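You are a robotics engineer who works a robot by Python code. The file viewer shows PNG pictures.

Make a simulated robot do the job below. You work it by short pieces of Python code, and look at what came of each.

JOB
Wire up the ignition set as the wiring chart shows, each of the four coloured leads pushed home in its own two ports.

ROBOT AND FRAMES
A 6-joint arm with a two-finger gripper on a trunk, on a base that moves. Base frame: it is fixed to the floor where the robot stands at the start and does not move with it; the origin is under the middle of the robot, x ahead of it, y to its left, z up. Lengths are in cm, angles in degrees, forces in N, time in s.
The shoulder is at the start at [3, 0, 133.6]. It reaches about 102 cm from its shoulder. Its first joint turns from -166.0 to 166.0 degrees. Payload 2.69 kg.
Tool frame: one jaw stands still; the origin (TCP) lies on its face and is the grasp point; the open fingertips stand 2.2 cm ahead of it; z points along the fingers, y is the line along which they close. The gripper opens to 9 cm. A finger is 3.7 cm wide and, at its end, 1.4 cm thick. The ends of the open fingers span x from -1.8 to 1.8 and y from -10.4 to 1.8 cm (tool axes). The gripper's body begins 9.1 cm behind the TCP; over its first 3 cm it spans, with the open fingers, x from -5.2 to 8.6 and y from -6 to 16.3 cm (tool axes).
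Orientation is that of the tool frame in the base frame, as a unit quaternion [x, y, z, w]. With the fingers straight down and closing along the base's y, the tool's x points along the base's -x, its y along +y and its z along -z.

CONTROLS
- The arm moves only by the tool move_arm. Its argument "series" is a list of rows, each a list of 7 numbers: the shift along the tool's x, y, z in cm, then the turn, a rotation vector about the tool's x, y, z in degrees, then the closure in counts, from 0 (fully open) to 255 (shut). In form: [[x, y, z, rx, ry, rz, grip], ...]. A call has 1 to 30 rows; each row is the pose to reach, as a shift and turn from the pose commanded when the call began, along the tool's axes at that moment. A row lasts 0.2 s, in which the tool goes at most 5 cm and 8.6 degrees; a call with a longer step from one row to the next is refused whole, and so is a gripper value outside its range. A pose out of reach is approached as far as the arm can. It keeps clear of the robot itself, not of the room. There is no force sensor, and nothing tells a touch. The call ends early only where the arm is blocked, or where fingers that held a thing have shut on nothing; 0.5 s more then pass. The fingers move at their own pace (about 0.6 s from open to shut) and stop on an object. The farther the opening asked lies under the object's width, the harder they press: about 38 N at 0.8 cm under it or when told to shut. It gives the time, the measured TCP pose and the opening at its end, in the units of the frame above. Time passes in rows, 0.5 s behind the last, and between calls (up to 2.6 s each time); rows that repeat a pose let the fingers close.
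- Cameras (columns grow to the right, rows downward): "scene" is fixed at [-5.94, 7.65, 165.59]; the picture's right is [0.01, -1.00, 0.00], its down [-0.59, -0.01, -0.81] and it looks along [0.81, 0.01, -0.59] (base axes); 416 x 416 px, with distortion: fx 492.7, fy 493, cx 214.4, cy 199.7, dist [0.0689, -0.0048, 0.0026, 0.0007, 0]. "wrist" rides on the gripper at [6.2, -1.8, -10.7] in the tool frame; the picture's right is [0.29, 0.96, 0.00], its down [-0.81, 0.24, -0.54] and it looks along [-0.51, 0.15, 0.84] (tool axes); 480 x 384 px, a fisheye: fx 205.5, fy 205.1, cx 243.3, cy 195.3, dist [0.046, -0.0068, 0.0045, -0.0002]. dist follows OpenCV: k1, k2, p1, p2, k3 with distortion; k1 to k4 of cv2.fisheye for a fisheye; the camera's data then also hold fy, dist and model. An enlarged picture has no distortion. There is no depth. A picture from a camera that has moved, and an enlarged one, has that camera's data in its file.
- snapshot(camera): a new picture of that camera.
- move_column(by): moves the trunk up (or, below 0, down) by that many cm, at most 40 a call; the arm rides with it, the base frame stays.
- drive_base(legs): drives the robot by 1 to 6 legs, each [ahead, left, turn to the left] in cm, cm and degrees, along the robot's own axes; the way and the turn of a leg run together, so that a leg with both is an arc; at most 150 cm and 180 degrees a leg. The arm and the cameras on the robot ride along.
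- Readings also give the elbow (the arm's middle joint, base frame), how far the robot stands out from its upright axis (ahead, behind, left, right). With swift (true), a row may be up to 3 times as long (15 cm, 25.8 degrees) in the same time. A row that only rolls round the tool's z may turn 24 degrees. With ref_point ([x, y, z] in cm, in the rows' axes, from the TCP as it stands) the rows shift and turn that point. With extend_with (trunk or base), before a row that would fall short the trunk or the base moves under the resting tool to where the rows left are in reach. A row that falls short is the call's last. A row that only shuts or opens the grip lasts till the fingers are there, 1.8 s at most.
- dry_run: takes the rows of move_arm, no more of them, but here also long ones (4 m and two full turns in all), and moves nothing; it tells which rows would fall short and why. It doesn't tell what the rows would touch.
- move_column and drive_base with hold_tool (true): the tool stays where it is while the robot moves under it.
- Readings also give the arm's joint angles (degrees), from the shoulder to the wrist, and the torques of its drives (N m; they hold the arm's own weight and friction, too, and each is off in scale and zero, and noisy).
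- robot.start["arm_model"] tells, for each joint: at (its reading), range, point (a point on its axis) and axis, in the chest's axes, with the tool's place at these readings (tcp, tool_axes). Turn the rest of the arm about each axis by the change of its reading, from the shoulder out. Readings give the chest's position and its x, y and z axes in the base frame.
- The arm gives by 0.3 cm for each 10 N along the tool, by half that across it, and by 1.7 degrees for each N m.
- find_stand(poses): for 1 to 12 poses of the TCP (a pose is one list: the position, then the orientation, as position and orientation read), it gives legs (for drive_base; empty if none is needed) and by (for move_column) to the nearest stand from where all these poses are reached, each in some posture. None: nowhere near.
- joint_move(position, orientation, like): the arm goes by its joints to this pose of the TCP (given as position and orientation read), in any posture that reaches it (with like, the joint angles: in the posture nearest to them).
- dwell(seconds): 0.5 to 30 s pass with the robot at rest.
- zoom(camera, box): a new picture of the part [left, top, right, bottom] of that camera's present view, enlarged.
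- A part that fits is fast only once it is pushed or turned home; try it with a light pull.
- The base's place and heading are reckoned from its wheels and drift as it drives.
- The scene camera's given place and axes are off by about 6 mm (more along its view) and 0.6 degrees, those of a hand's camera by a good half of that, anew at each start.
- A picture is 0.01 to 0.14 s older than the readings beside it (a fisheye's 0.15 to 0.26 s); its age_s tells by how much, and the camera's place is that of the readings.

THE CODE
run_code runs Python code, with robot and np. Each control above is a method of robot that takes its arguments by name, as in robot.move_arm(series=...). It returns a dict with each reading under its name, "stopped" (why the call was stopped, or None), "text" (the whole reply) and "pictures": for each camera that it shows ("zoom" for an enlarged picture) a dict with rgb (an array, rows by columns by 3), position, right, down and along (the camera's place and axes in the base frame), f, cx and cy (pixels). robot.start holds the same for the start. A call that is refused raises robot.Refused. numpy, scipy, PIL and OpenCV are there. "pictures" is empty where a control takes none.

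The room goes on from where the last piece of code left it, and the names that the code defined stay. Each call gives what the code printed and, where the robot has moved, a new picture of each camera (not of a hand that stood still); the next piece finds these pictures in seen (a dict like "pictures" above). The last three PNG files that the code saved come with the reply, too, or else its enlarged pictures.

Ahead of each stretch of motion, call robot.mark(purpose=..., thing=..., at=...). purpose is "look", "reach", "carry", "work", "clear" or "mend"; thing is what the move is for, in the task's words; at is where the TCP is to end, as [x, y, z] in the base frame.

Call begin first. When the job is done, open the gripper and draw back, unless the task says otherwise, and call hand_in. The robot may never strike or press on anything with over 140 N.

Request:
begin()

```text
The code runs in /workdir/runs/start0.
clock: 0.0
position: [39.34, -28.19, 122.43]
orientation: [0.0, 1.0, 0.001, -0.001]
opening: 8.98
joint angles: [37.9, 19.0, 0.0, 117.2, 0.0, 43.8, -37.9]
joint torques: [-0.67, -13.84, -1.91, -7.63, -0.22, 0.07, -0.38]
elbow: [16.44, -10.58, 170.54]
trunk travel left (down, up): [-40.4, 13.6]
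robot x, y, heading: [0.06, 0.15, 0.1]
stands out: [47.3, 27.0, 27.0, 39.0]
chest position: [0.33, -0.13, 133.54]
chest axes: [[1.0, 0.0, -0.0021], [0.0, 1.0, 0.0014], [0.0021, -0.0014, 1.0]]
at 0 s; pictures: scene, wrist
```

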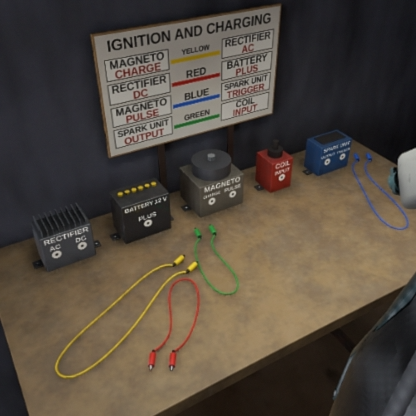

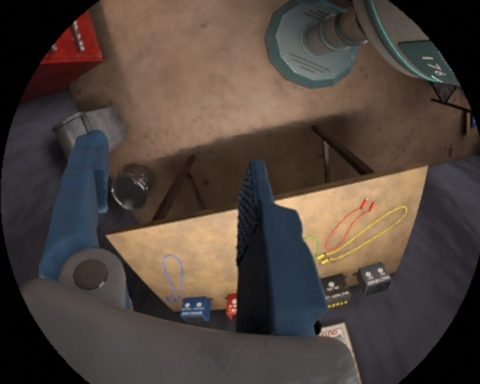

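```python
import json
from PIL import Image
s=robot.start
print({k:v for k,v in s.items() if k not in('pictures',)})
for k,p in s['pictures'].items(): print(k,{a:b for a,b in p.items() if a!='rgb'})
r=robot.zoom(camera='scene',box=[80,0,290,170])
print({a:b for a,b in r['pictures']['zoom'].items() if a!='rgb'}, r['pictures']['zoom']['rgb'].shape)
r=robot.zoom(camera='scene',box=[20,150,220,350])
r=robot.zoom(camera='scene',box=[230,100,416,286])
```

```text
{'stopped': None, 'text': 'clock: 0.0\nposition: [39.34, -28.19, 122.43]\norientation: [0.0, 1.0, 0.001, -0.001]\nopening: 8.98\njoint angles: [37.9, 19.0, 0.0, 117.2, 0.0, 43.8, -37.9]\njoint torques: [-0.67, -13.84, -1.91, -7.63, -0.22, 0.07, -0.38]\nelbow: [16.44, -10.58, 170.54]\ntrunk travel left (down, up): [-40.4, 13.6]\nrobot x, y, heading: [0.06, 0.15, 0.1]\nstands out: [47.3, 27.0, 27.0, 39.0]\nchest position: [0.33, -0.13, 133.54]\nchest axes: [[1.0, 0.0, -0.0021], [0.0, 1.0, 0.0014], [0.0021, -0.0014, 1.0]]', 'clock': 0.0, 'position': [39.34, -28.19, 122.43], 'orientation': [0.0, 1.0, 0.001, -0.001], 'opening': 8.98, 'joint angles': [37.9, 19.0, 0.0, 117.2, 0.0, 43.8, -37.9], 'joint torques': [-0.67, -13.84, -1.91, -7.63, -0.22, 0.07, -0.38], 'elbow': [16.44, -10.58, 170.54], 'trunk travel left (down, up)': [-40.4, 13.6], 'robot x, y, heading': [0.06, 0.15, 0.1], 'stands out': [47.3, 27.0, 27.0, 39.0], 'chest position': [0.33, -0.13, 133.54], 'chest axes': [[1.0, 0.0, -0.0021], [0.0, 1.0, 0.0014], [0.0021, -0.0014, 1.0]], 'arm_model': {'at': [37.91, 18.96, 0.0, 117.22, 0.03, 43.76, -37.93], 'range': [[-164.0, 164.0], [-84.0, 118.0], [0.0, 0.0], [2.0, 147.0], [-164.0, 164.0], [-115.0, 115.0], [-172.0, 172.0]], 'point': [[2.75, 0.16, -17.24], [2.71, 0.18, 0.07], [5.81, -2.23, 11.59], [15.98, -10.16, 37.19],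 [24.79, -17.02, 31.31], [38.74, -27.87, 12.99], [38.76, -27.89, 5.99]], 'axis': [[0.0021, -0.0014, -1.0], [0.6144, 0.789, 0.0002], [0.0, 0.0, 0.0], [0.6144, 0.789, 0.0002], [0.5479, -0.4264, -0.7197], [0.6147, 0.7888, 0.0006], [0.0033, -0.0018, -1.0]], 'slides': [False, False, False, False, False, False, False], 'tcp': [38.82, -27.92, -10.81], 'tool_axes': [[-1.0, 0.0, -0.0033], [0.0, 1.0, -0.0018], [0.0033, -0.0018, -1.0]]}}
scene {'position': array([ -5.94,   7.65, 165.59]), 'right': array([ 0.0146, -0.9999,  0.    ]), 'down': array([-0.5866, -0.0086, -0.8098]), 'along': array([ 0.8097,  0.0118, -0.5867]), 'f': 492.7, 'cx': 214.4, 'cy': 199.7, 'fy': 493.0, 'dist': array([ 0.0689, -0.0048,  0.0026,  0.0007,  0.    ]), 'model': 'radial', 'age_s': 0.111}
wrist {'position': array([ 33.26, -30.1 , 133.17]), 'right': array([-0.2884,  0.9575,  0.0014]), 'down': array([0.8092, 0.243 , 0.5349]), 'along': array([ 0.5118,  0.1554, -0.8449]), 'f': 205.5, 'cx': 243.3, 'cy': 195.3, 'fy': 205.1, 'dist': array([ 0.046 , -0.0068,  0.0045, -0.0002]), 'model': 'fisheye', 'age_s': 0.186}
{'position': array([ -5.94,   7.65, 165.59]), 'right': array([ 0.0146, -0.9999,  0.    ]), 'down': array([-0.5866, -0.0086, -0.8098]), 'along': array([ 0.8097,  0.0118, -0.5867]), 'f': 979.4, 'cx': 265.9, 'cy': 426.5, 'age_s': 0.111} (416, 416, 3)
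at 0 s; pictures: 002_zoom.png, 003_zoom.png, 004_zoom.png
```

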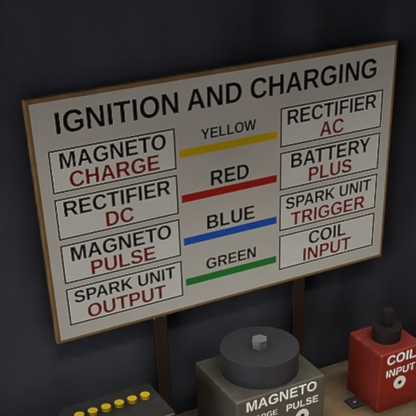

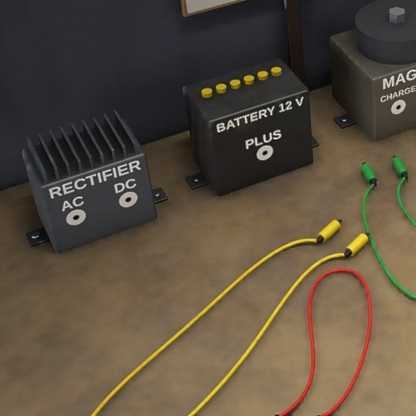

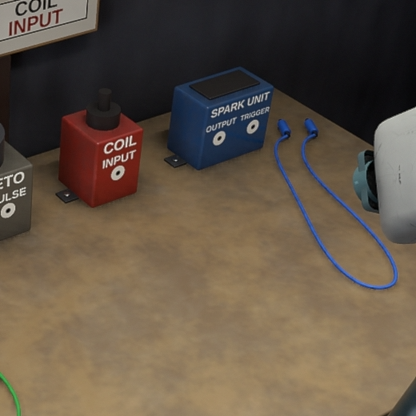

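```python
Z={}
def zm(name,cam,box):
    r=robot.zoom(camera=cam,box=box); Z[name]=r['pictures']['zoom']; return Z[name]
def montage(names,fn,cols=2,scale=1.5):
    import cv2
    ims=[Z[n]['rgb'] if isinstance(n,str) else n for n in names]
    h=max(i.shape[0] for i in ims); w=max(i.shape[1] for i in ims)
    rows=(len(ims)+cols-1)//cols
    M=np.zeros((rows*h,cols*w,3),np.uint8)
    for k,i in enumerate(ims):
        M[(k//cols)*h:(k//cols)*h+i.shape[0],(k%cols)*w:(k%cols)*w+i.shape[1]]=i
    M=cv2.resize(M,None,fx=scale,fy=scale,interpolation=cv2.INTER_CUBIC)
    Image.fromarray(M).save(fn)
zm('red0','scene',[128,325,198,395])
zm('yel0','scene',[150,210,220,280])
zm('blu0','scene',[310,120,380,190])
zm('rect0','scene',[30,200,105,275])
montage(['red0','yel0','blu0','rect0'],'m.png',scale=1.5)
```

```text
at 0 s; pictures: m.png
```

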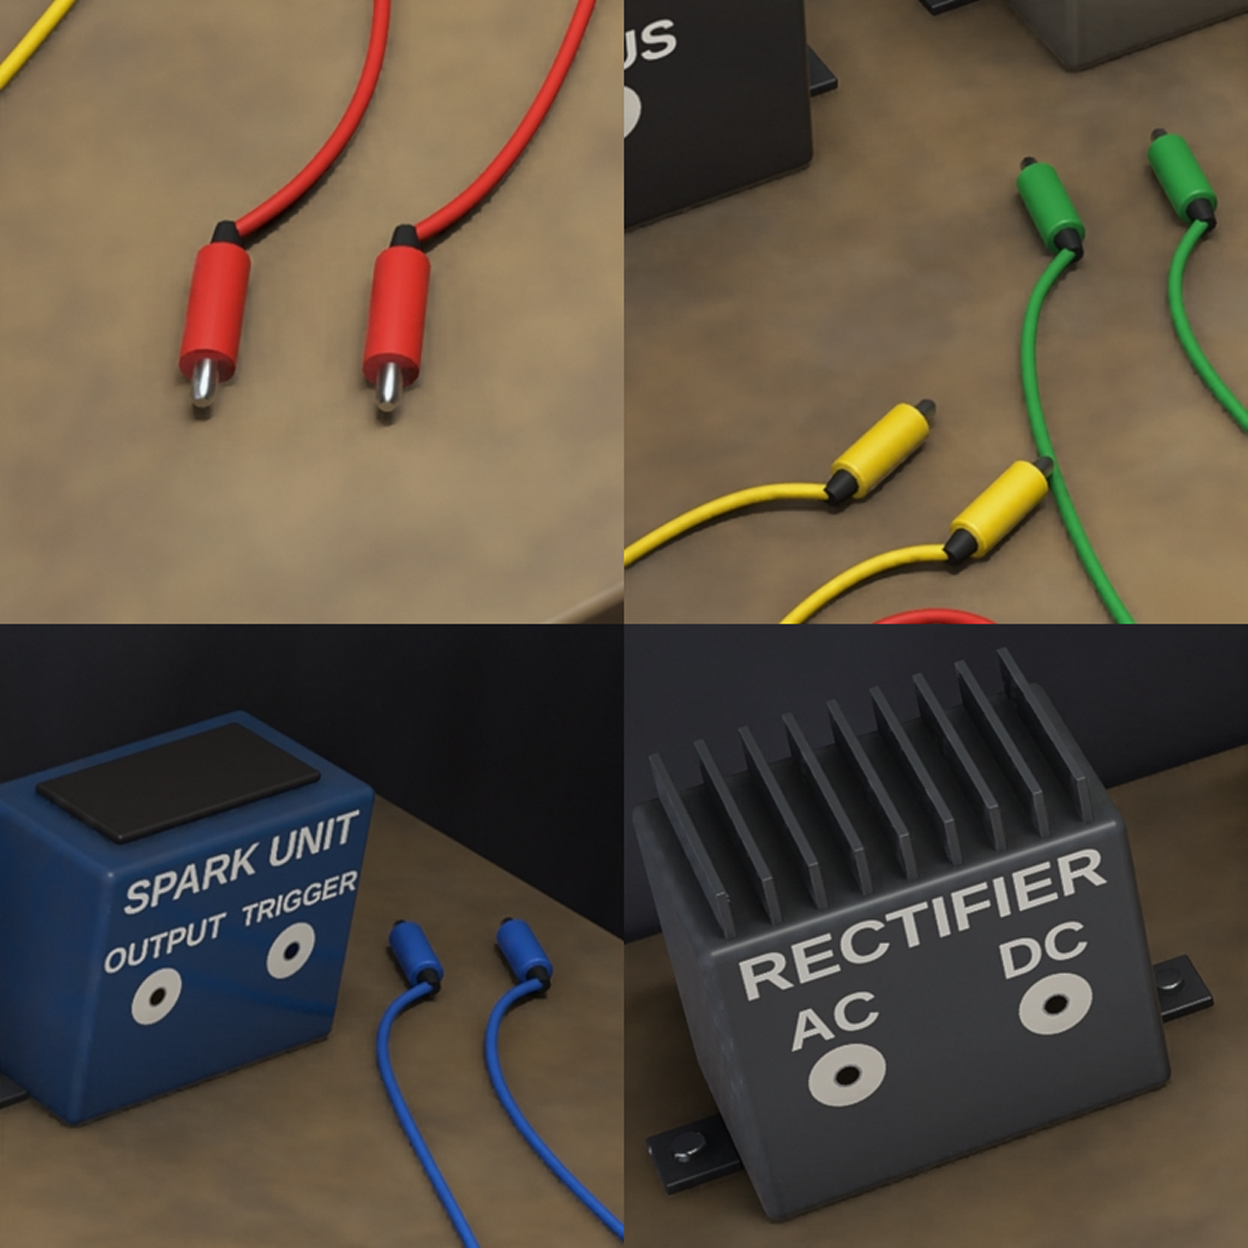

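```python
zm('wred0','wrist',[335,175,399,239])
zm('wyel0','wrist',[300,235,390,325])
zm('wblu0','wrist',[155,265,225,335])
zm('wtab0','wrist',[90,140,440,384])
montage(['wred0','wyel0','wblu0','wtab0'],'m.png',scale=1.5)
for n in ['wred0','wyel0','wblu0','wtab0']: print({a:b for a,b in Z[n].items() if a!='rgb'},Z[n]['rgb'].shape)
```

```text
{'position': array([ 33.26, -30.1 , 133.17]), 'right': array([-0.2884,  0.9575,  0.0014]), 'down': array([0.8092, 0.243 , 0.5349]), 'along': array([ 0.5118,  0.1554, -0.8449]), 'f': 1056.8, 'cx': -501.2, 'cy': 165.3, 'age_s': 0.186} (480, 480, 3)
{'position': array([ 33.26, -30.1 , 133.17]), 'right': array([-0.2884,  0.9575,  0.0014]), 'down': array([0.8092, 0.243 , 0.5349]), 'along': array([ 0.5118,  0.1554, -0.8449]), 'f': 688.1, 'cx': -196.6, 'cy': -128.5, 'age_s': 0.186} (480, 480, 3)
{'position': array([ 33.26, -30.1 , 133.17]), 'right': array([-0.2884,  0.9575,  0.0014]), 'down': array([0.8092, 0.243 , 0.5349]), 'along': array([ 0.5118,  0.1554, -0.8449]), 'f': 976.5, 'cx': 544.8, 'cy': -344.3, 'age_s': 0.186} (480, 480, 3)
{'position': array([ 33.26, -30.1 , 133.17]), 'right': array([-0.2884,  0.9575,  0.0014]), 'down': array([0.8092, 0.243 , 0.5349]), 'along': array([ 0.5118,  0.1554, -0.8449]), 'f': 111.9, 'cx': 239.8, 'cy': 239.8, 'age_s': 0.186} (480, 480, 3)
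at 0 s; pictures: m.png
```

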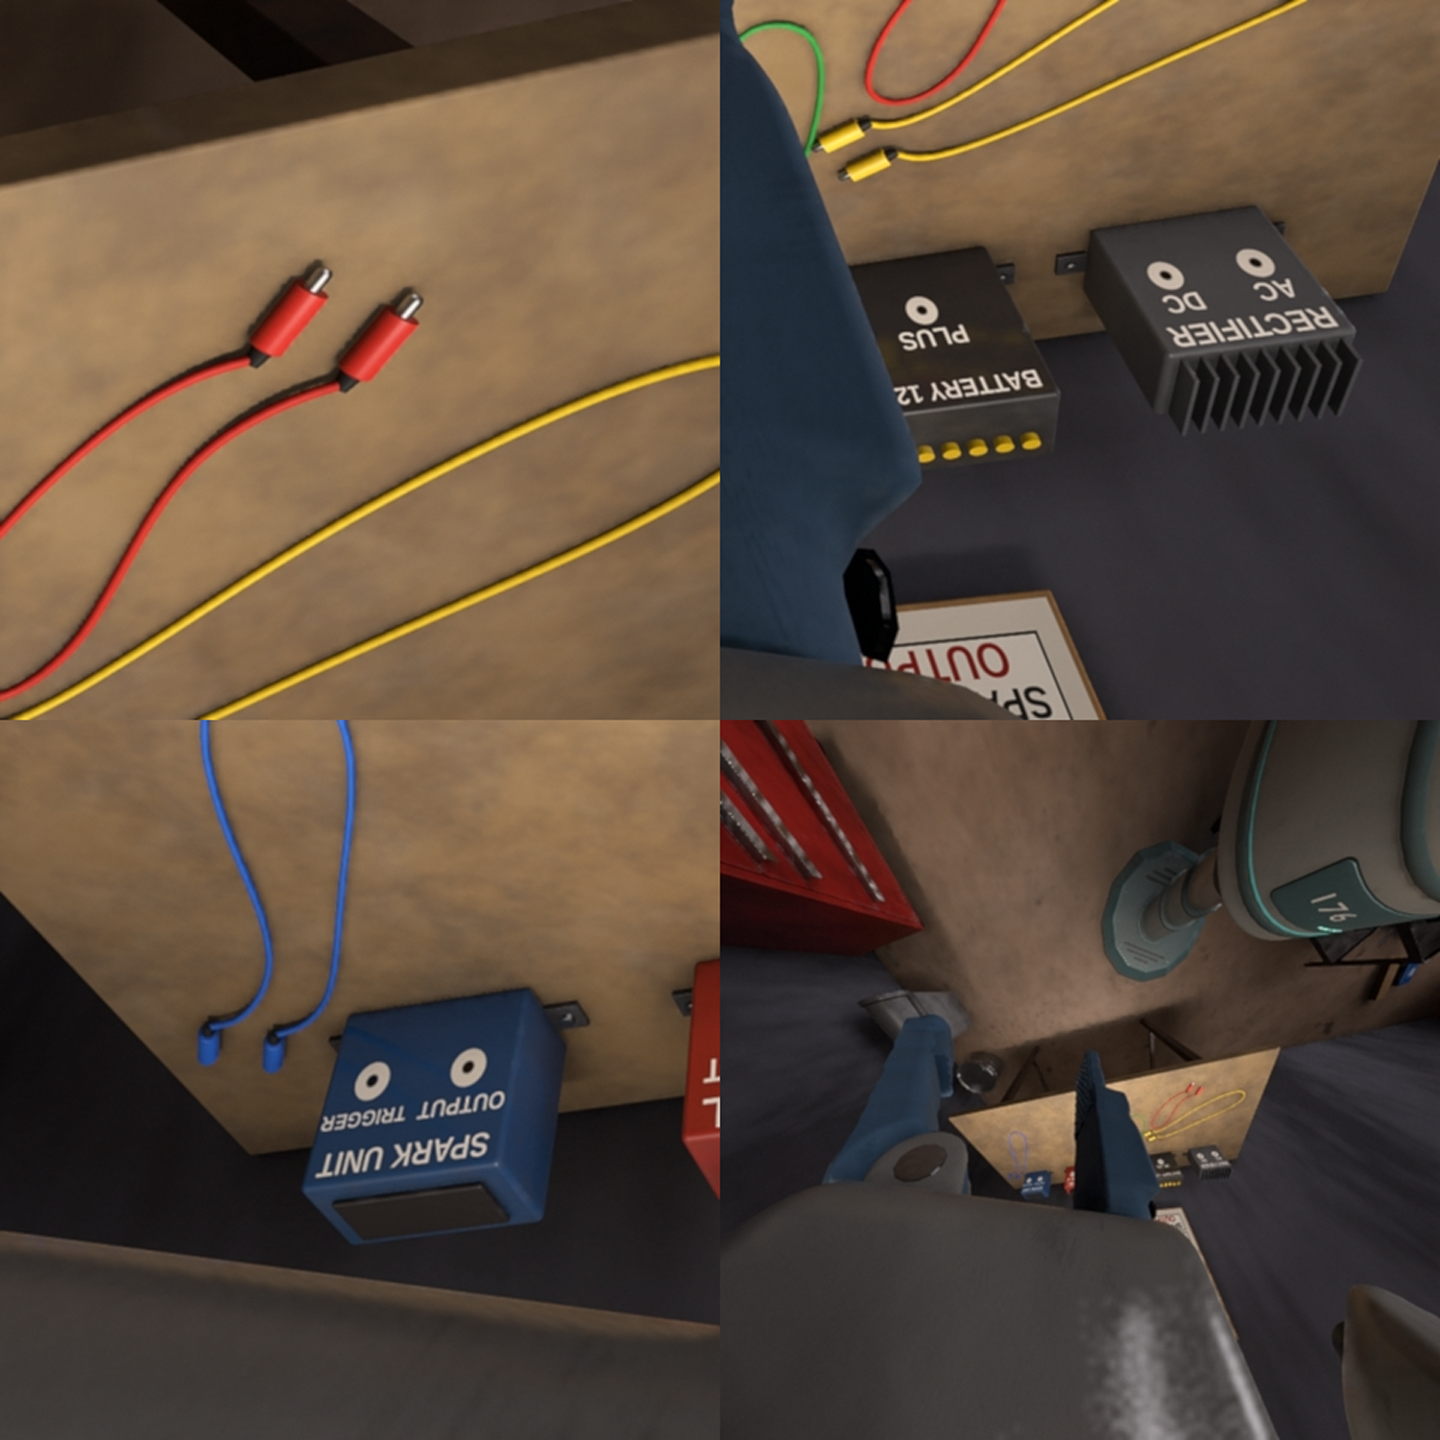

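```python
import cv2
from scipy.spatial.transform import Rotation as Rot
np.set_printoptions(precision=2,suppress=True,linewidth=150)
def camR(p): return np.array([p['right'],p['down'],p['along']]).T
def ray(p,u,v):
    fx=p['f']; fy=p.get('fy',fx)
    if p.get('dist') is not None:
        K=np.array([[fx,0,p['cx']],[0,fy,p['cy']],[0,0,1.]])
        pt=np.array([[[u,v]]],float)
        if p['model']=='fisheye': x,y=cv2.fisheye.undistortPoints(pt,K,np.array(p['dist'],float))[0,0]
        else: x,y=cv2.undistortPoints(pt,K,np.array(p['dist'],float))[0,0]
    else: x,y=(u-p['cx'])/fx,(v-p['cy'])/fy
    d=camR(p)@np.array([x,y,1.]); return np.array(p['position'],float),d/np.linalg.norm(d)
def tri(rays):
    A=np.zeros((3,3));b=np.zeros(3)
    for o,d in rays:
        M=np.eye(3)-np.outer(d,d);A+=M;b+=M@o
    X=np.linalg.solve(A,b)
    return X,np.array([np.linalg.norm(np.cross(X-o,d)) for o,d in rays])
def mr(n,x,y,ox=0,oy=0,s=1.5): return ray(Z[n],(x-ox+.5)/s-.5,(y-oy+.5)/s-.5)
def onz(r,z): o,d=r; return o+d*(z-o[2])/d[2]
pairs={'redL tip':(mr('red0',203,403),mr('wred0',417,293)),'redR tip':(mr('red0',386,407),mr('wred0',325,267)),
'redL tail':(mr('red0',226,224),mr('wred0',344,387)),'redR tail':(mr('red0',405,228),mr('wred0',255,364)),
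'yelA tip':(mr('yel0',931,404,624),mr('wyel0',840,177,720)),'yelB tip':(mr('yel0',1050,462,624),mr('wyel0',817,147,720)),
'yelA tail':(mr('yel0',829,494,624),mr('wyel0',896,153,720)),'yelB tail':(mr('yel0',948,554,624),mr('wyel0',871,122,720)),
'OUTPUT':(mr('blu0',157,997,0,624),mr('wblu0',468,1067,0,720)),'TRIGGER':(mr('blu0',291,951,0,624),mr('wblu0',372,1081,0,720)),
'AC':(mr('rect0',847,1076,624,624),mr('wyel0',1255,263,720)),'DC':(mr('rect0',1056,1005,624,624),mr('wyel0',1165,276,720)),
'bluL tail':(mr('blu0',433,986,0,624),mr('wblu0',275,1033,0,720)),'bluR tail':(mr('blu0',543,985,0,624),mr('wblu0',208,1026,0,720)),
'rect BL':(mr('rect0',772,1222,624,624),mr('wyel0',1256,205,720)),'rect BR':(mr('rect0',1169,1083,624,624),mr('wyel0',1091,229,720)),
'rect TL':(mr('rect0',708,952,624,624),mr('wyel0',1357,333,720)),'rect TR':(mr('rect0',1120,819,624,624),mr('wyel0',1170,357,720)),
'su BL':(mr('blu0',76,1126,0,624),mr('wblu0',530,989,0,720)),'su BR':(mr('blu0',330,1035,0,624),mr('wblu0',350,1014,0,720)),
'su TL':(mr('blu0',108,876,0,624),mr('wblu0',503,1163,0,720)),'su TR':(mr('blu0',373,790,0,624),mr('wblu0',304,1189,0,720)),
}
for k,v in pairs.items(): print(k,*tri(v))
```

```text
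redL tip [51.81 20.73 84.24] [0.47 0.47]
redR tip [51.84 16.83 84.14] [0.48 0.48]
redL tail [56.2  20.71 84.49] [0.45 0.45]
redR tail [56.21 16.75 84.47] [0.49 0.49]
yelA tip [83.65 16.27 84.52] [0.49 0.49]
yelB tip [81.01 12.9  84.8 ] [0.44 0.44]
yelA tail [80.2  18.79 84.45] [0.54 0.54]
yelB tail [77.89 15.47 84.48] [0.49 0.49]
OUTPUT [120.23 -24.16  89.03] [0.52 0.52]
TRIGGER [122.95 -29.13  89.2 ] [0.51 0.51]
AC [79.52 45.42 88.31] [0.53 0.53]
DC [82.61 40.27 88.32] [0.54 0.54]
bluL tail [126.57 -35.29  85.64] [0.48 0.48]
bluR tail [126.45 -39.08  85.83] [0.53 0.53]
rect BL [78.24 48.04 83.89] [0.52 0.52]
rect BR [84.15 37.98 83.94] [0.52 0.52]
rect TL [78.12 47.72 93.94] [0.46 0.46]
rect TR [84.18 37.95 93.8 ] [0.48 0.48]
su BL [118.38 -21.64  85.14] [0.54 0.54]
su BR [124.22 -31.32  85.1 ] [0.5 0.5]
su TL [118.47 -21.53  94.53] [0.42 0.42]
su TR [124.15 -31.26  94.61] [0.42 0.42]
at 0 s; pictures: none, as the robot has not moved
```

```python
zm('f1','wrist',[200,145,320,265])
zm('f2','wrist',[30,115,150,235])
zm('f3','wrist',[130,100,400,260])
zm('f4','scene',[216,216,416,416])
montage(['f1','f2','f3','f4'],'m.png',scale=1.5)
S=robot.start['pictures']['scene'];W=robot.start['pictures']['wrist']
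th=np.radians(30.6);U=np.array([np.cos(th),np.sin(th),0]);V=np.array([-np.sin(th),np.cos(th),0])
def uv(X): return np.array([X@U,X@V,X[2]])
for n,px in dict(FL=(428,167),FR=(107,235),BR=(176,311),BL=(395,272)).items(): X=onz(ray(W,*px),84);print(n,X,uv(X))
for n,px in dict(e1=(165,415),e2=(400,290),l=(0,322),l2=(27,415),plus=(148,223),chg=(212,201),pul=(233,194),coil=(282,179)).items(): X=onz(ray(S,*px),84 if len(n)<3 else 88.6);print(n,X,uv(X))
for n,px in dict(legL=(312,126),legR=(194,157),base=(312,42),basefront=(315,87),can=(135,185),bin=(120,125),cab=(102,62)).items(): X=onz(ray(W,*px),0);print(n,X,uv(X))
for k,v in pairs.items(): print(k,uv(tri(v)[0]))
```

```text
FL [34.23 35.46 84.  ] [47.52 13.1  84.  ]
FR [ 95.4  -65.96  84.  ] [  48.54 -105.33   84.  ]
BR [145.42 -34.66  84.  ] [ 107.53 -103.85   84.  ]
BL [85.11 66.01 84.  ] [106.86  13.49  84.  ]
e1 [42.62 16.99 84.  ] [45.33 -7.07 84.  ]
e2 [ 73.04 -32.59  84.  ] [ 46.28 -65.24  84.  ]
l [62.85 53.22 84.  ] [81.18 13.81 84.  ]
l2 [42.61 40.93 84.  ] [57.51 13.54 84.  ]
plus [90.17 25.63 88.6 ] [ 90.66 -23.84  88.6 ]
chg [99.72  9.83 88.6 ] [ 90.83 -42.3   88.6 ]
pul [103.02   4.2   88.6 ] [ 90.81 -48.82  88.6 ]
coil [110.56  -9.74  88.6 ] [ 90.21 -64.66  88.6 ]
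legL [48.13 22.53  0.  ] [52.9  -5.11  0.  ]
legR [ 93.34 -47.98   0.  ] [ 55.92 -88.81   0.  ]
base [-2.85  2.44  0.  ] [-1.21  3.56  0.  ]
basefront [23.36 14.34  0.  ] [27.41  0.45  0.  ]
can [129.62 -92.12   0.  ] [  64.67 -145.27    0.  ]
bin [  82.34 -106.82    0.  ] [  16.49 -133.86    0.  ]
cab [  39.65 -126.98    0.  ] [ -30.5  -129.48    0.  ]
redL tip [55.15 -8.52 84.24]
redR tip [ 53.19 -11.9   84.14]
redL tail [ 58.91 -10.78  84.49]
redR tail [ 56.91 -14.19  84.47]
yelA tip [ 80.28 -28.58  84.52]
yelB tip [ 76.3  -30.13  84.8 ]
yelA tail [ 78.59 -24.65  84.45]
yelB tail [ 74.92 -26.33  84.48]
OUTPUT [ 91.19 -82.    89.03]
TRIGGER [ 91.   -87.66  89.2 ]
AC [91.57 -1.39 88.31]
DC [91.61 -7.4  88.32]
bluL tail [ 90.97 -94.81  85.64]
bluR tail [ 88.95 -98.01  85.83]
rect BL [91.79  1.52 83.89]
rect BR [ 91.76 -10.14  83.94]
rect TL [91.53  1.31 93.94]
rect TR [ 91.78 -10.18  93.8 ]
su BL [ 90.88 -78.89  85.14]
su BR [ 90.98 -90.19  85.1 ]
su TL [ 91.01 -78.84  94.53]
su TR [ 90.95 -90.1   94.61]
at 0 s; pictures: m.png
```

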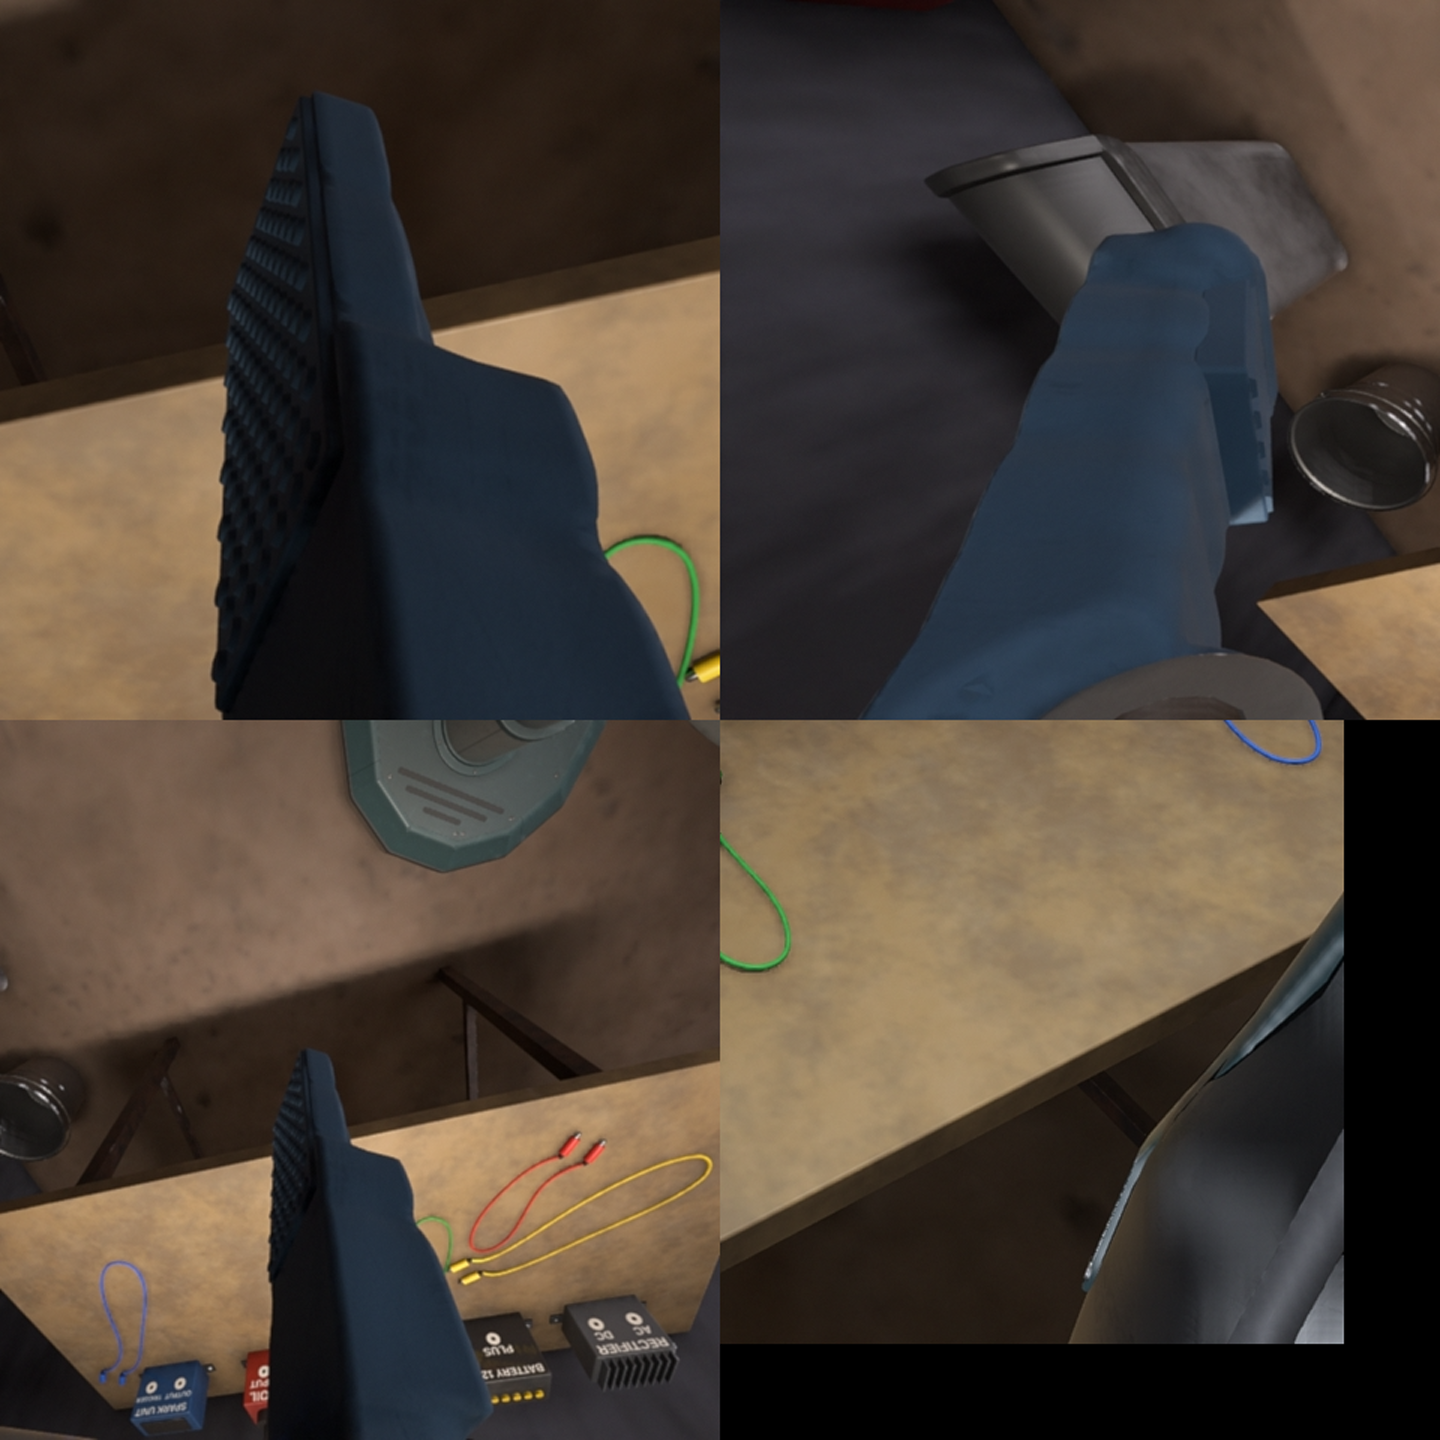

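```python
P0=np.array(robot.start['position']);R0=Rot.from_quat(robot.start['orientation']).as_matrix()
def to_tool(r,P,R): return R.T@(r[0]-P),R.T@r[1]
print(R0.T@(W['position']-P0)); print(np.round(R0.T@camR(W),4).tolist())
for px in [(303,97),(228,300),(222,380),(215,600),(222,715),(335,455),(315,95)]:
    o,d=to_tool(mr('f1',*px),P0,R0); print(px,o+d*(0-o[1])/d[1], o+d*(1.8-o[0])/d[0], o+d*(-1.8-o[0])/d[0])
for px in [(372,108),(392,190),(435,345),(560,385),(598,520),(340,320)]:
    o,d=to_tool(mr('f1',*px),P0,R0); print(px, o+d*(1.8-o[0])/d[0])
for px in [(1105,238),(1200,224),(1260,260),(1278,385),(1270,520),(1230,524),(1245,285),(1205,290)]:
    o,d=to_tool(mr('f2',*px,720),P0,R0); print(px, o+d*(1.8-o[0])/d[0], o+d*(-1.8-o[0])/d[0])
im=Z['f1']['rgb'].astype(float)/255
montage([(255*np.clip(im**0.5*1.3,0,1)).astype(np.uint8),(255*np.clip((Z['f2']['rgb']/255.)**0.6*1.2,0,1)).astype(np.uint8)],'m.png',scale=1.7)
```

```text
[  6.1   -1.89 -10.73]
[[0.2884, -0.8081, -0.5135], [0.9575, 0.2441, 0.1537], [0.0011, -0.536, 0.8442]]
(303, 97) [1.59 0.   1.06] [ 1.8  -0.09  0.5 ] [-1.8   1.42  9.9 ]
(228, 300) [-1.41  0.    1.43] [ 1.8  -0.81 -3.77] [-1.8   0.1   2.06]
(222, 380) [-1.55  0.   -0.08] [ 1.8  -0.83 -4.74] [-1.8   0.06  0.27]
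(215, 600) [-1.45  0.   -3.51] [ 1.8  -0.81 -6.62] [-1.8   0.09 -3.17]
(222, 715) [-1.08  0.   -5.  ] [ 1.8  -0.76 -7.3 ] [-1.8   0.19 -4.43]
(335, 455) [ 1.6   0.   -4.98] [ 1.8  -0.08 -5.23] [-1.8   1.43 -0.63]
(315, 95) [1.91 0.   0.36] [1.8  0.05 0.65] [-1.8   1.67 10.18]
(372, 108) [1.8  0.7  0.74]
(392, 190) [ 1.8   0.72 -1.17]
(435, 345) [ 1.8   0.8  -3.67]
(560, 385) [ 1.8   1.79 -3.78]
(598, 520) [ 1.8   1.7  -5.26]
(340, 320) [ 1.8   0.05 -3.65]
(1105, 238) [ 1.8  -9.6  -2.05] [ -1.8  -16.06   5.22]
(1200, 224) [ 1.8  -9.32 -0.71] [ -1.8  -15.54   7.67]
(1260, 260) [ 1.8  -8.03 -1.41] [ -1.8  -13.17   6.39]
(1278, 385) [ 1.8  -5.96 -4.48] [-1.8  -9.37  0.74]
(1270, 520) [ 1.8  -4.83 -6.52] [-1.8  -7.29 -2.99]
(1230, 524) [ 1.8  -5.06 -6.66] [-1.8  -7.71 -3.25]
(1245, 285) [ 1.8  -7.66 -2.32] [ -1.8  -12.49   4.71]
(1205, 290) [ 1.8  -7.87 -2.76] [ -1.8  -12.88   3.91]
at 0 s; pictures: m.png
```

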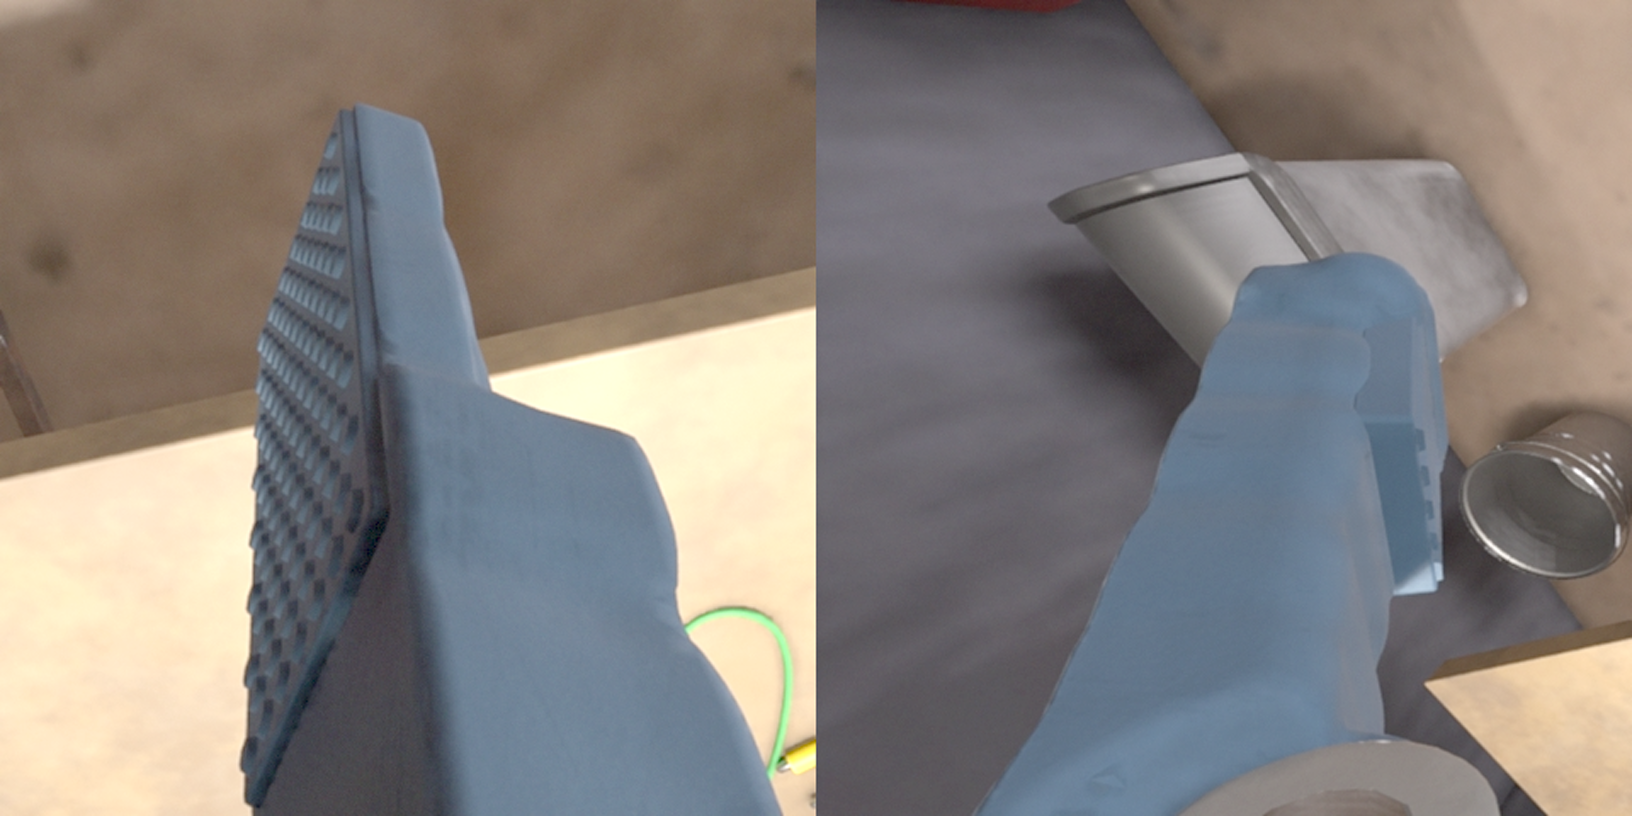

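```python
zm('h1','scene',[336,135,416,215])
zm('bat0','scene',[100,168,180,248])
zm('mag0','scene',[172,142,252,222])
zm('coil0','scene',[240,130,310,200])
montage(['h1','bat0','mag0','coil0'],'m.png',scale=1.5)
zm('h2','wrist',[280,284,480,384]);zm('h3','wrist',[0,200,200,384])
montage(['h2','h3'],'m2.png',scale=1.5)
```

```text
at 0 s; pictures: m.png, m2.png
```

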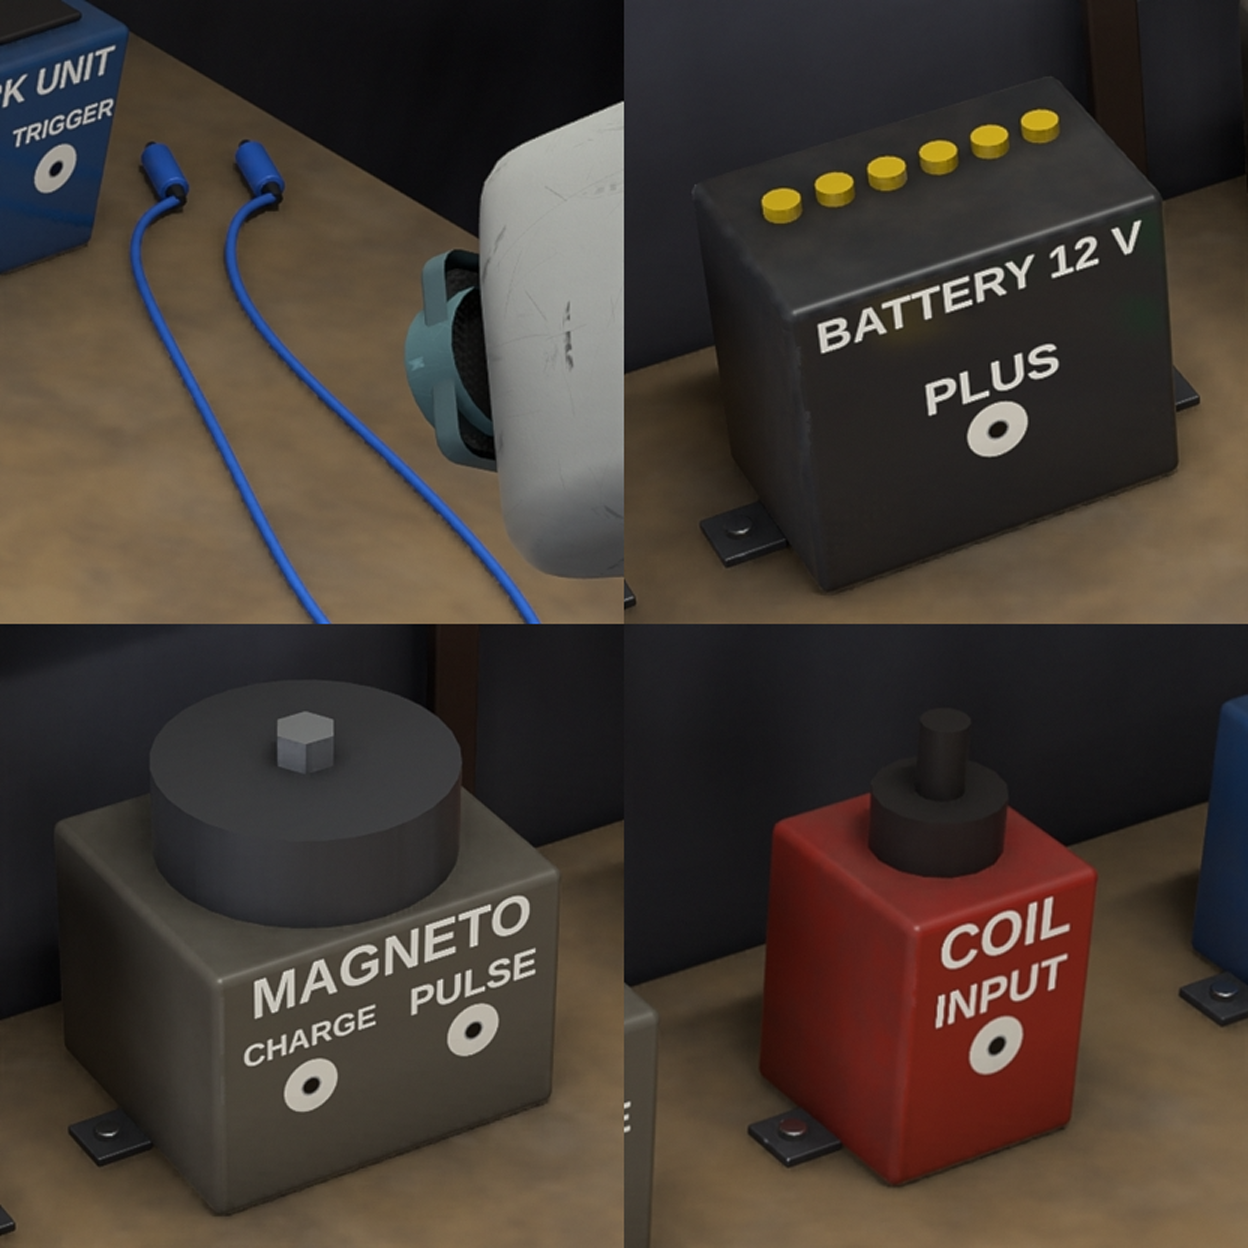

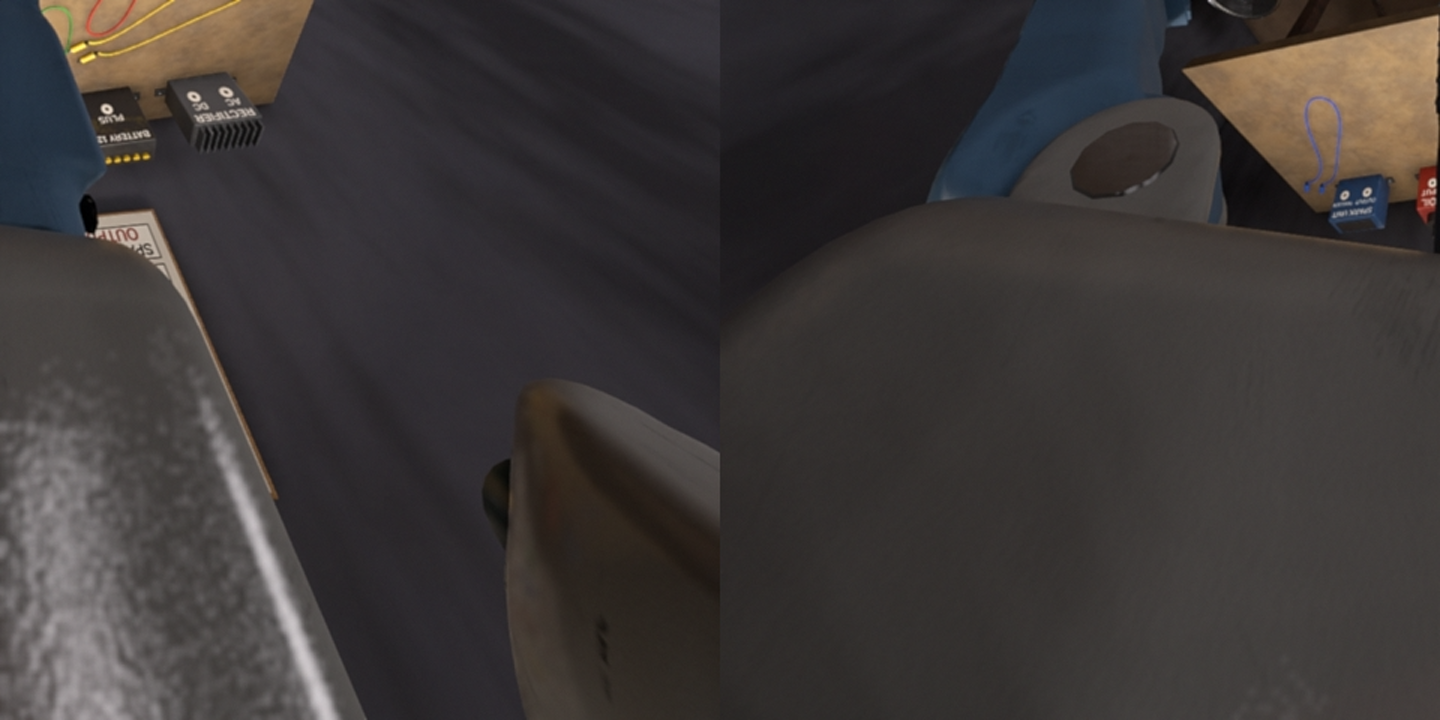

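```python
def onu(r,u): o,d=r; return o+d*(u-o@U)/(d@U)
for n,r_,u in [('bat BL',mr('bat0',826,594,624),91.3),('bat TL',mr('bat0',795,312,624),91.3),('bat TR',mr('bat0',1161,193,624),91.3),('PLUS',mr('bat0',997,429,624),91.3),('cap',mr('bat0',782,200,624),95),
 ('mag BL',mr('mag0',220,1216,0,624),91.2),('mag TL',mr('mag0',218,980,0,624),91.2),('mag TR',mr('mag0',559,870,0,624),91.2),('CHARGE',mr('mag0',311,1085,0,624),91.2),('PULSE',mr('mag0',473,1030,0,624),91.2),('fly',mr('mag0',305,760,0,624),96.5),('nut',mr('mag0',305,725,0,624),96.5),
 ('coil BL',mr('coil0',895,1187,624,624),91.1),('coil TL',mr('coil0',916,930,624,624),91.1),('coil TR',mr('coil0',1097,872,624,624),91.1),('INPUT',mr('coil0',996,1045,624,624),91.1),('tower',mr('coil0',945,720,624,624),94.7)]:
    print(n,uv(onu(r_,u)))
for n,px in dict(cBL=(108,158),cBR=(273,112),cTL=(92,35)).items(): print(n,uv(onu(ray(S,*px),104)))
print(uv(tri([ray(S,108,158),mr('h2',157,210)])[0]))
for n,px in dict(g1tip=(1026,160),g1tail=(1076,252),g2tip=(1157,132),g2tail=(1208,223)).items(): print(n,uv(onz(mr('yel0',*px,624),84.85)))
for n,px in dict(b1tip=(399,922),b1tail=(433,986),b2tip=(507,919),b2tail=(543,985)).items(): print(n,uv(onz(mr('blu0',*px,0,624),85.7)))
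X,e=tri([mr('h1',568,335),mr('h2',604,650)]);print('housing mark',R0.T@(X-P0),e)
for px in [(405,360),(485,180),(510,560),(624,100),(624,575)]:
    o,d=to_tool(mr('h1',*px),P0,R0);print(px,[o+d*(x-o[0])/d[0] for x in (0,4,8)])
print(robot.dry_run(series=[[-20,20,20,0,0,0,0]])['text'])
```

```text
bat BL [ 91.3  -17.7   83.79]
bat TL [ 91.3  -17.96  95.06]
bat TR [ 91.3  -30.31  95.19]
PLUS [ 91.3  -24.05  88.07]
cap [ 95.   -19.13  96.57]
mag BL [ 91.2  -38.85  84.01]
mag TL [ 91.2  -38.97  93.82]
mag TR [ 91.2  -52.26  93.86]
CHARGE [ 91.2  -42.47  88.28]
PULSE [ 91.2  -48.94  88.3 ]
fly [ 96.5  -45.26  97.57]
nut [ 96.5  -45.27  98.94]
coil BL [ 91.1  -61.65  84.21]
coil TL [ 91.1  -61.65  93.9 ]
coil TR [ 91.1  -68.59  93.9 ]
INPUT [ 91.1  -65.22  88.5 ]
tower [ 94.7  -64.89  98.62]
cBL [104.   -19.96 101.65]
cBR [104.   -70.14 102.15]
cTL [104.   -20.54 131.89]
[104.32 -20.19 101.93]
g1tip [ 87.24 -35.23  84.85]
g1tail [ 82.91 -34.53  84.85]
g2tip [ 86.48 -39.17  84.85]
g2tail [ 82.16 -38.4   84.85]
b1tip [ 94.21 -95.96  85.7 ]
b1tail [ 90.35 -93.96  85.7 ]
b2tip [ 92.46 -99.43  85.7 ]
b2tail [ 88.51 -97.32  85.7 ]
housing mark [ -3.79  13.67 -11.58] [0.53 0.53]
(405, 360) [array([  0.  ,  17.63, -13.02]), array([  4.  ,  19.25, -15.66]), array([  8.  ,  20.86, -18.3 ])]
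(485, 180) [array([  0.  ,  17.16, -15.95]), array([  4.  ,  18.81, -18.34]), array([  8.  ,  20.47, -20.72])]
(510, 560) [array([ 0.  , 15.4 , -9.55]), array([  4.  ,  17.21, -12.5 ]), array([  8.  ,  19.02, -15.45])]
(624, 100) [array([  0.  ,  15.58, -17.21]), array([  4.  ,  17.37, -19.49]), array([  8.  ,  19.17, -21.76])]
(624, 575) [array([ 0.  , 13.69, -9.3 ]), array([  4.  ,  15.65, -12.27]), array([  8.  ,  17.61, -15.24])]
every row is in reach
at 0 s; pictures: scene, wrist
```

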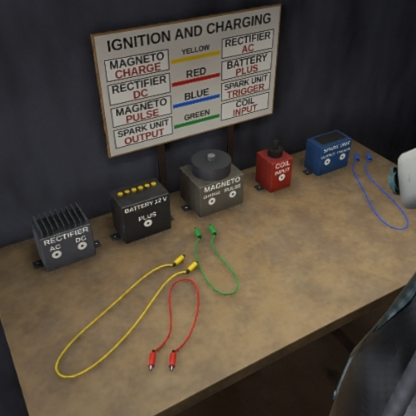

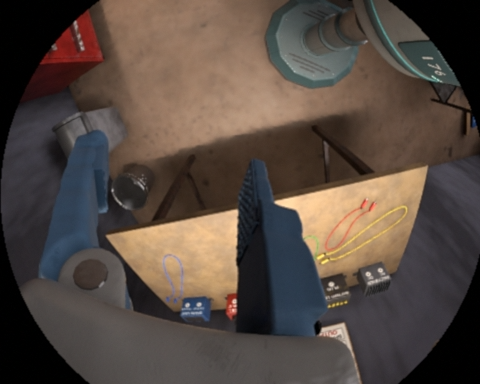

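```python
import time, pickle
from scipy.ndimage import map_coordinates, gaussian_filter
from scipy.optimize import least_squares
for px in [(352,0),(365,35),(385,62),(415,78),(460,85)]:
    o,d=ray(W,*px); t=-(o[:2]@d[:2])/(d[:2]@d[:2]); X=o+t*d; print(px,X,np.linalg.norm(X[:2]))
INTR={'scene':S,'wrist':W}
def raw_px(cam,Xc):
    p=INTR[cam];K=np.array([[p['f'],0,p['cx']],[0,p['fy'],p['cy']],[0,0,1.]]);Xc=np.atleast_2d(Xc).astype(float)
    if cam=='wrist':
        r=np.hypot(Xc[:,0],Xc[:,1]);t=np.arctan2(r,Xc[:,2]);k=p['dist'];td=t*(1+k[0]*t**2+k[1]*t**4+k[2]*t**6+k[3]*t**8)
        return np.c_[p['f']*td*Xc[:,0]/r+p['cx'],p['fy']*td*Xc[:,1]/r+p['cy']]
    return cv2.projectPoints(Xc[None],np.zeros(3),np.zeros(3),K,np.array(p['dist']))[0].reshape(-1,2)
def boxat(cam,c,size):
    w,h=(416,416) if cam=='scene' else (480,384)
    l=int(np.clip(round(c[0]-size/2),0,w-size));t=int(np.clip(round(c[1]-size/2),0,h-size));return [l,t,l+int(size),t+int(size)]
RT=np.array([U,V,[0,0,1]])
PORT0=dict(AC=[91.5,-1.4,88.3],DC=[91.5,-7.4,88.3],PLUS=[91.3,-24.05,88.1],CHARGE=[91.2,-42.5,88.3],PULSE=[91.2,-48.9,88.3],INPUT=[91.1,-65.2,88.5],OUTPUT=[91.1,-82,88.6],TRIGGER=[91,-87.7,88.7])
t0=time.time();PICS=[]
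for cam in('scene','wrist'):
    p=INTR[cam]
    for n,X in PORT0.items():
        if cam=='wrist' and n in('CHARGE','PULSE','INPUT'):continue
        c=raw_px(cam,camR(p).T@(RT.T@np.array(X)-p['position']))[0]
        r=robot.zoom(camera=cam,box=boxat(cam,c,68 if cam=='scene' else 56));q=r['pictures']['zoom'];q.update(cam=cam,stop=0,name=n);PICS.append(q)
print(time.time()-t0,r.keys(),r['text'])
montage([q['rgb'] for q in PICS],'m.png',cols=5,scale=0.6)
```

```text
(352, 0) [-4.15 -6.6  67.35] 7.793658331545098
(365, 35) [ 3.36  3.03 64.03] 4.528606873294459
(385, 62) [12.14  6.93 75.24] 13.97718479618375
(415, 78) [16.16  7.37 89.87] 17.762694051225537
(460, 85) [ 15.95   7.37 103.41] 17.56820151331907
6.098762273788452 dict_keys(['stopped', 'text', '5.88 times; it has an f, cx and cy of its own', 'pictures']) 5.88 times; it has an f, cx and cy of its own
at 0 s; pictures: m.png
```

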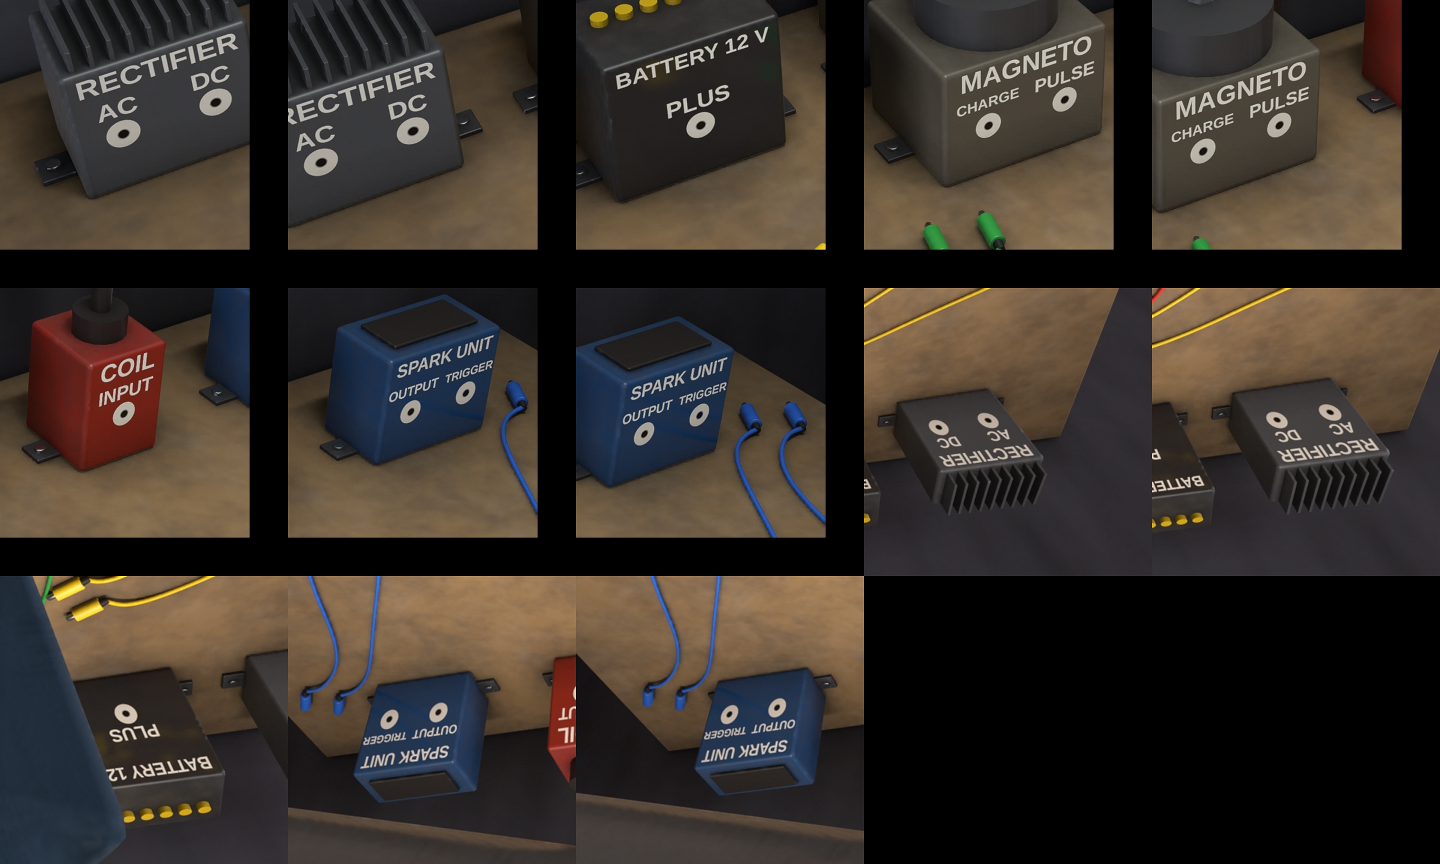

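```python
STOPS={0:{k:v for k,v in robot.start.items() if k!='pictures'}}
def zz(cam,box,stop,name=''):
    q=robot.zoom(camera=cam,box=[int(b) for b in box])['pictures']['zoom'];q.update(cam=cam,stop=stop,name=name);PICS.append(q);return q
for l in range(0,416,104):
    for t in range(0,416,104): zz('scene',[l,t,l+104,t+104],0,'tile')
def leg_to(dxy,dth):
    t=np.radians(dth)
    if abs(t)<1e-6: return [float(dxy[0]),float(dxy[1]),0.]
    Vm=np.array([[np.sin(t),-(1-np.cos(t))],[1-np.cos(t),np.sin(t)]])/t
    a=np.linalg.solve(Vm,dxy);return [float(a[0]),float(a[1]),float(dth)]
goal=(22*U-69*V)[:2];leg=leg_to(goal,30.3);print(goal,leg)
Rz=lambda d:Rot.from_euler('z',d,degrees=True).as_matrix()
robot.mark(purpose='reach',thing='green lead',at=[float(a) for a in Rz(30.3)@P0+np.r_[goal,0]])
r=robot.drive_base(legs=[leg]);print(r['text']);STOPS[1]={k:v for k,v in r.items() if k!='pictures'}
for k,p in r['pictures'].items(): print(k,{a:b for a,b in p.items() if a!='rgb'})
```

```text
[ 54.06 -48.19] [40.05149106550573, -61.358324147504774, 30.3]
clock: 4.0
position: [102.75, -54.04, 122.39]
orientation: [-0.262, 0.965, 0.0, -0.001]
opening: 8.98
joint angles: [37.9, 18.8, 0.0, 117.3, 0.0, 43.8, -37.9]
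joint torques: [-0.86, -13.6, -1.86, -7.87, -0.03, 0.12, -0.49]
elbow: [73.93, -50.34, 170.74]
trunk travel left (down, up): [-40.4, 13.6]
robot x, y, heading: [54.99, -49.5, 30.4]
stands out: [47.2, 27.0, 27.0, 38.8]
chest position: [54.9, -49.79, 133.51]
chest axes: [[0.8625, 0.5061, -0.0016], [-0.5061, 0.8625, 0.0007], [0.0018, 0.0002, 1.0]]
at 4 s; pictures: scene, wrist, 051_zoom.png, 052_zoom.png, 053_zoom.png
```

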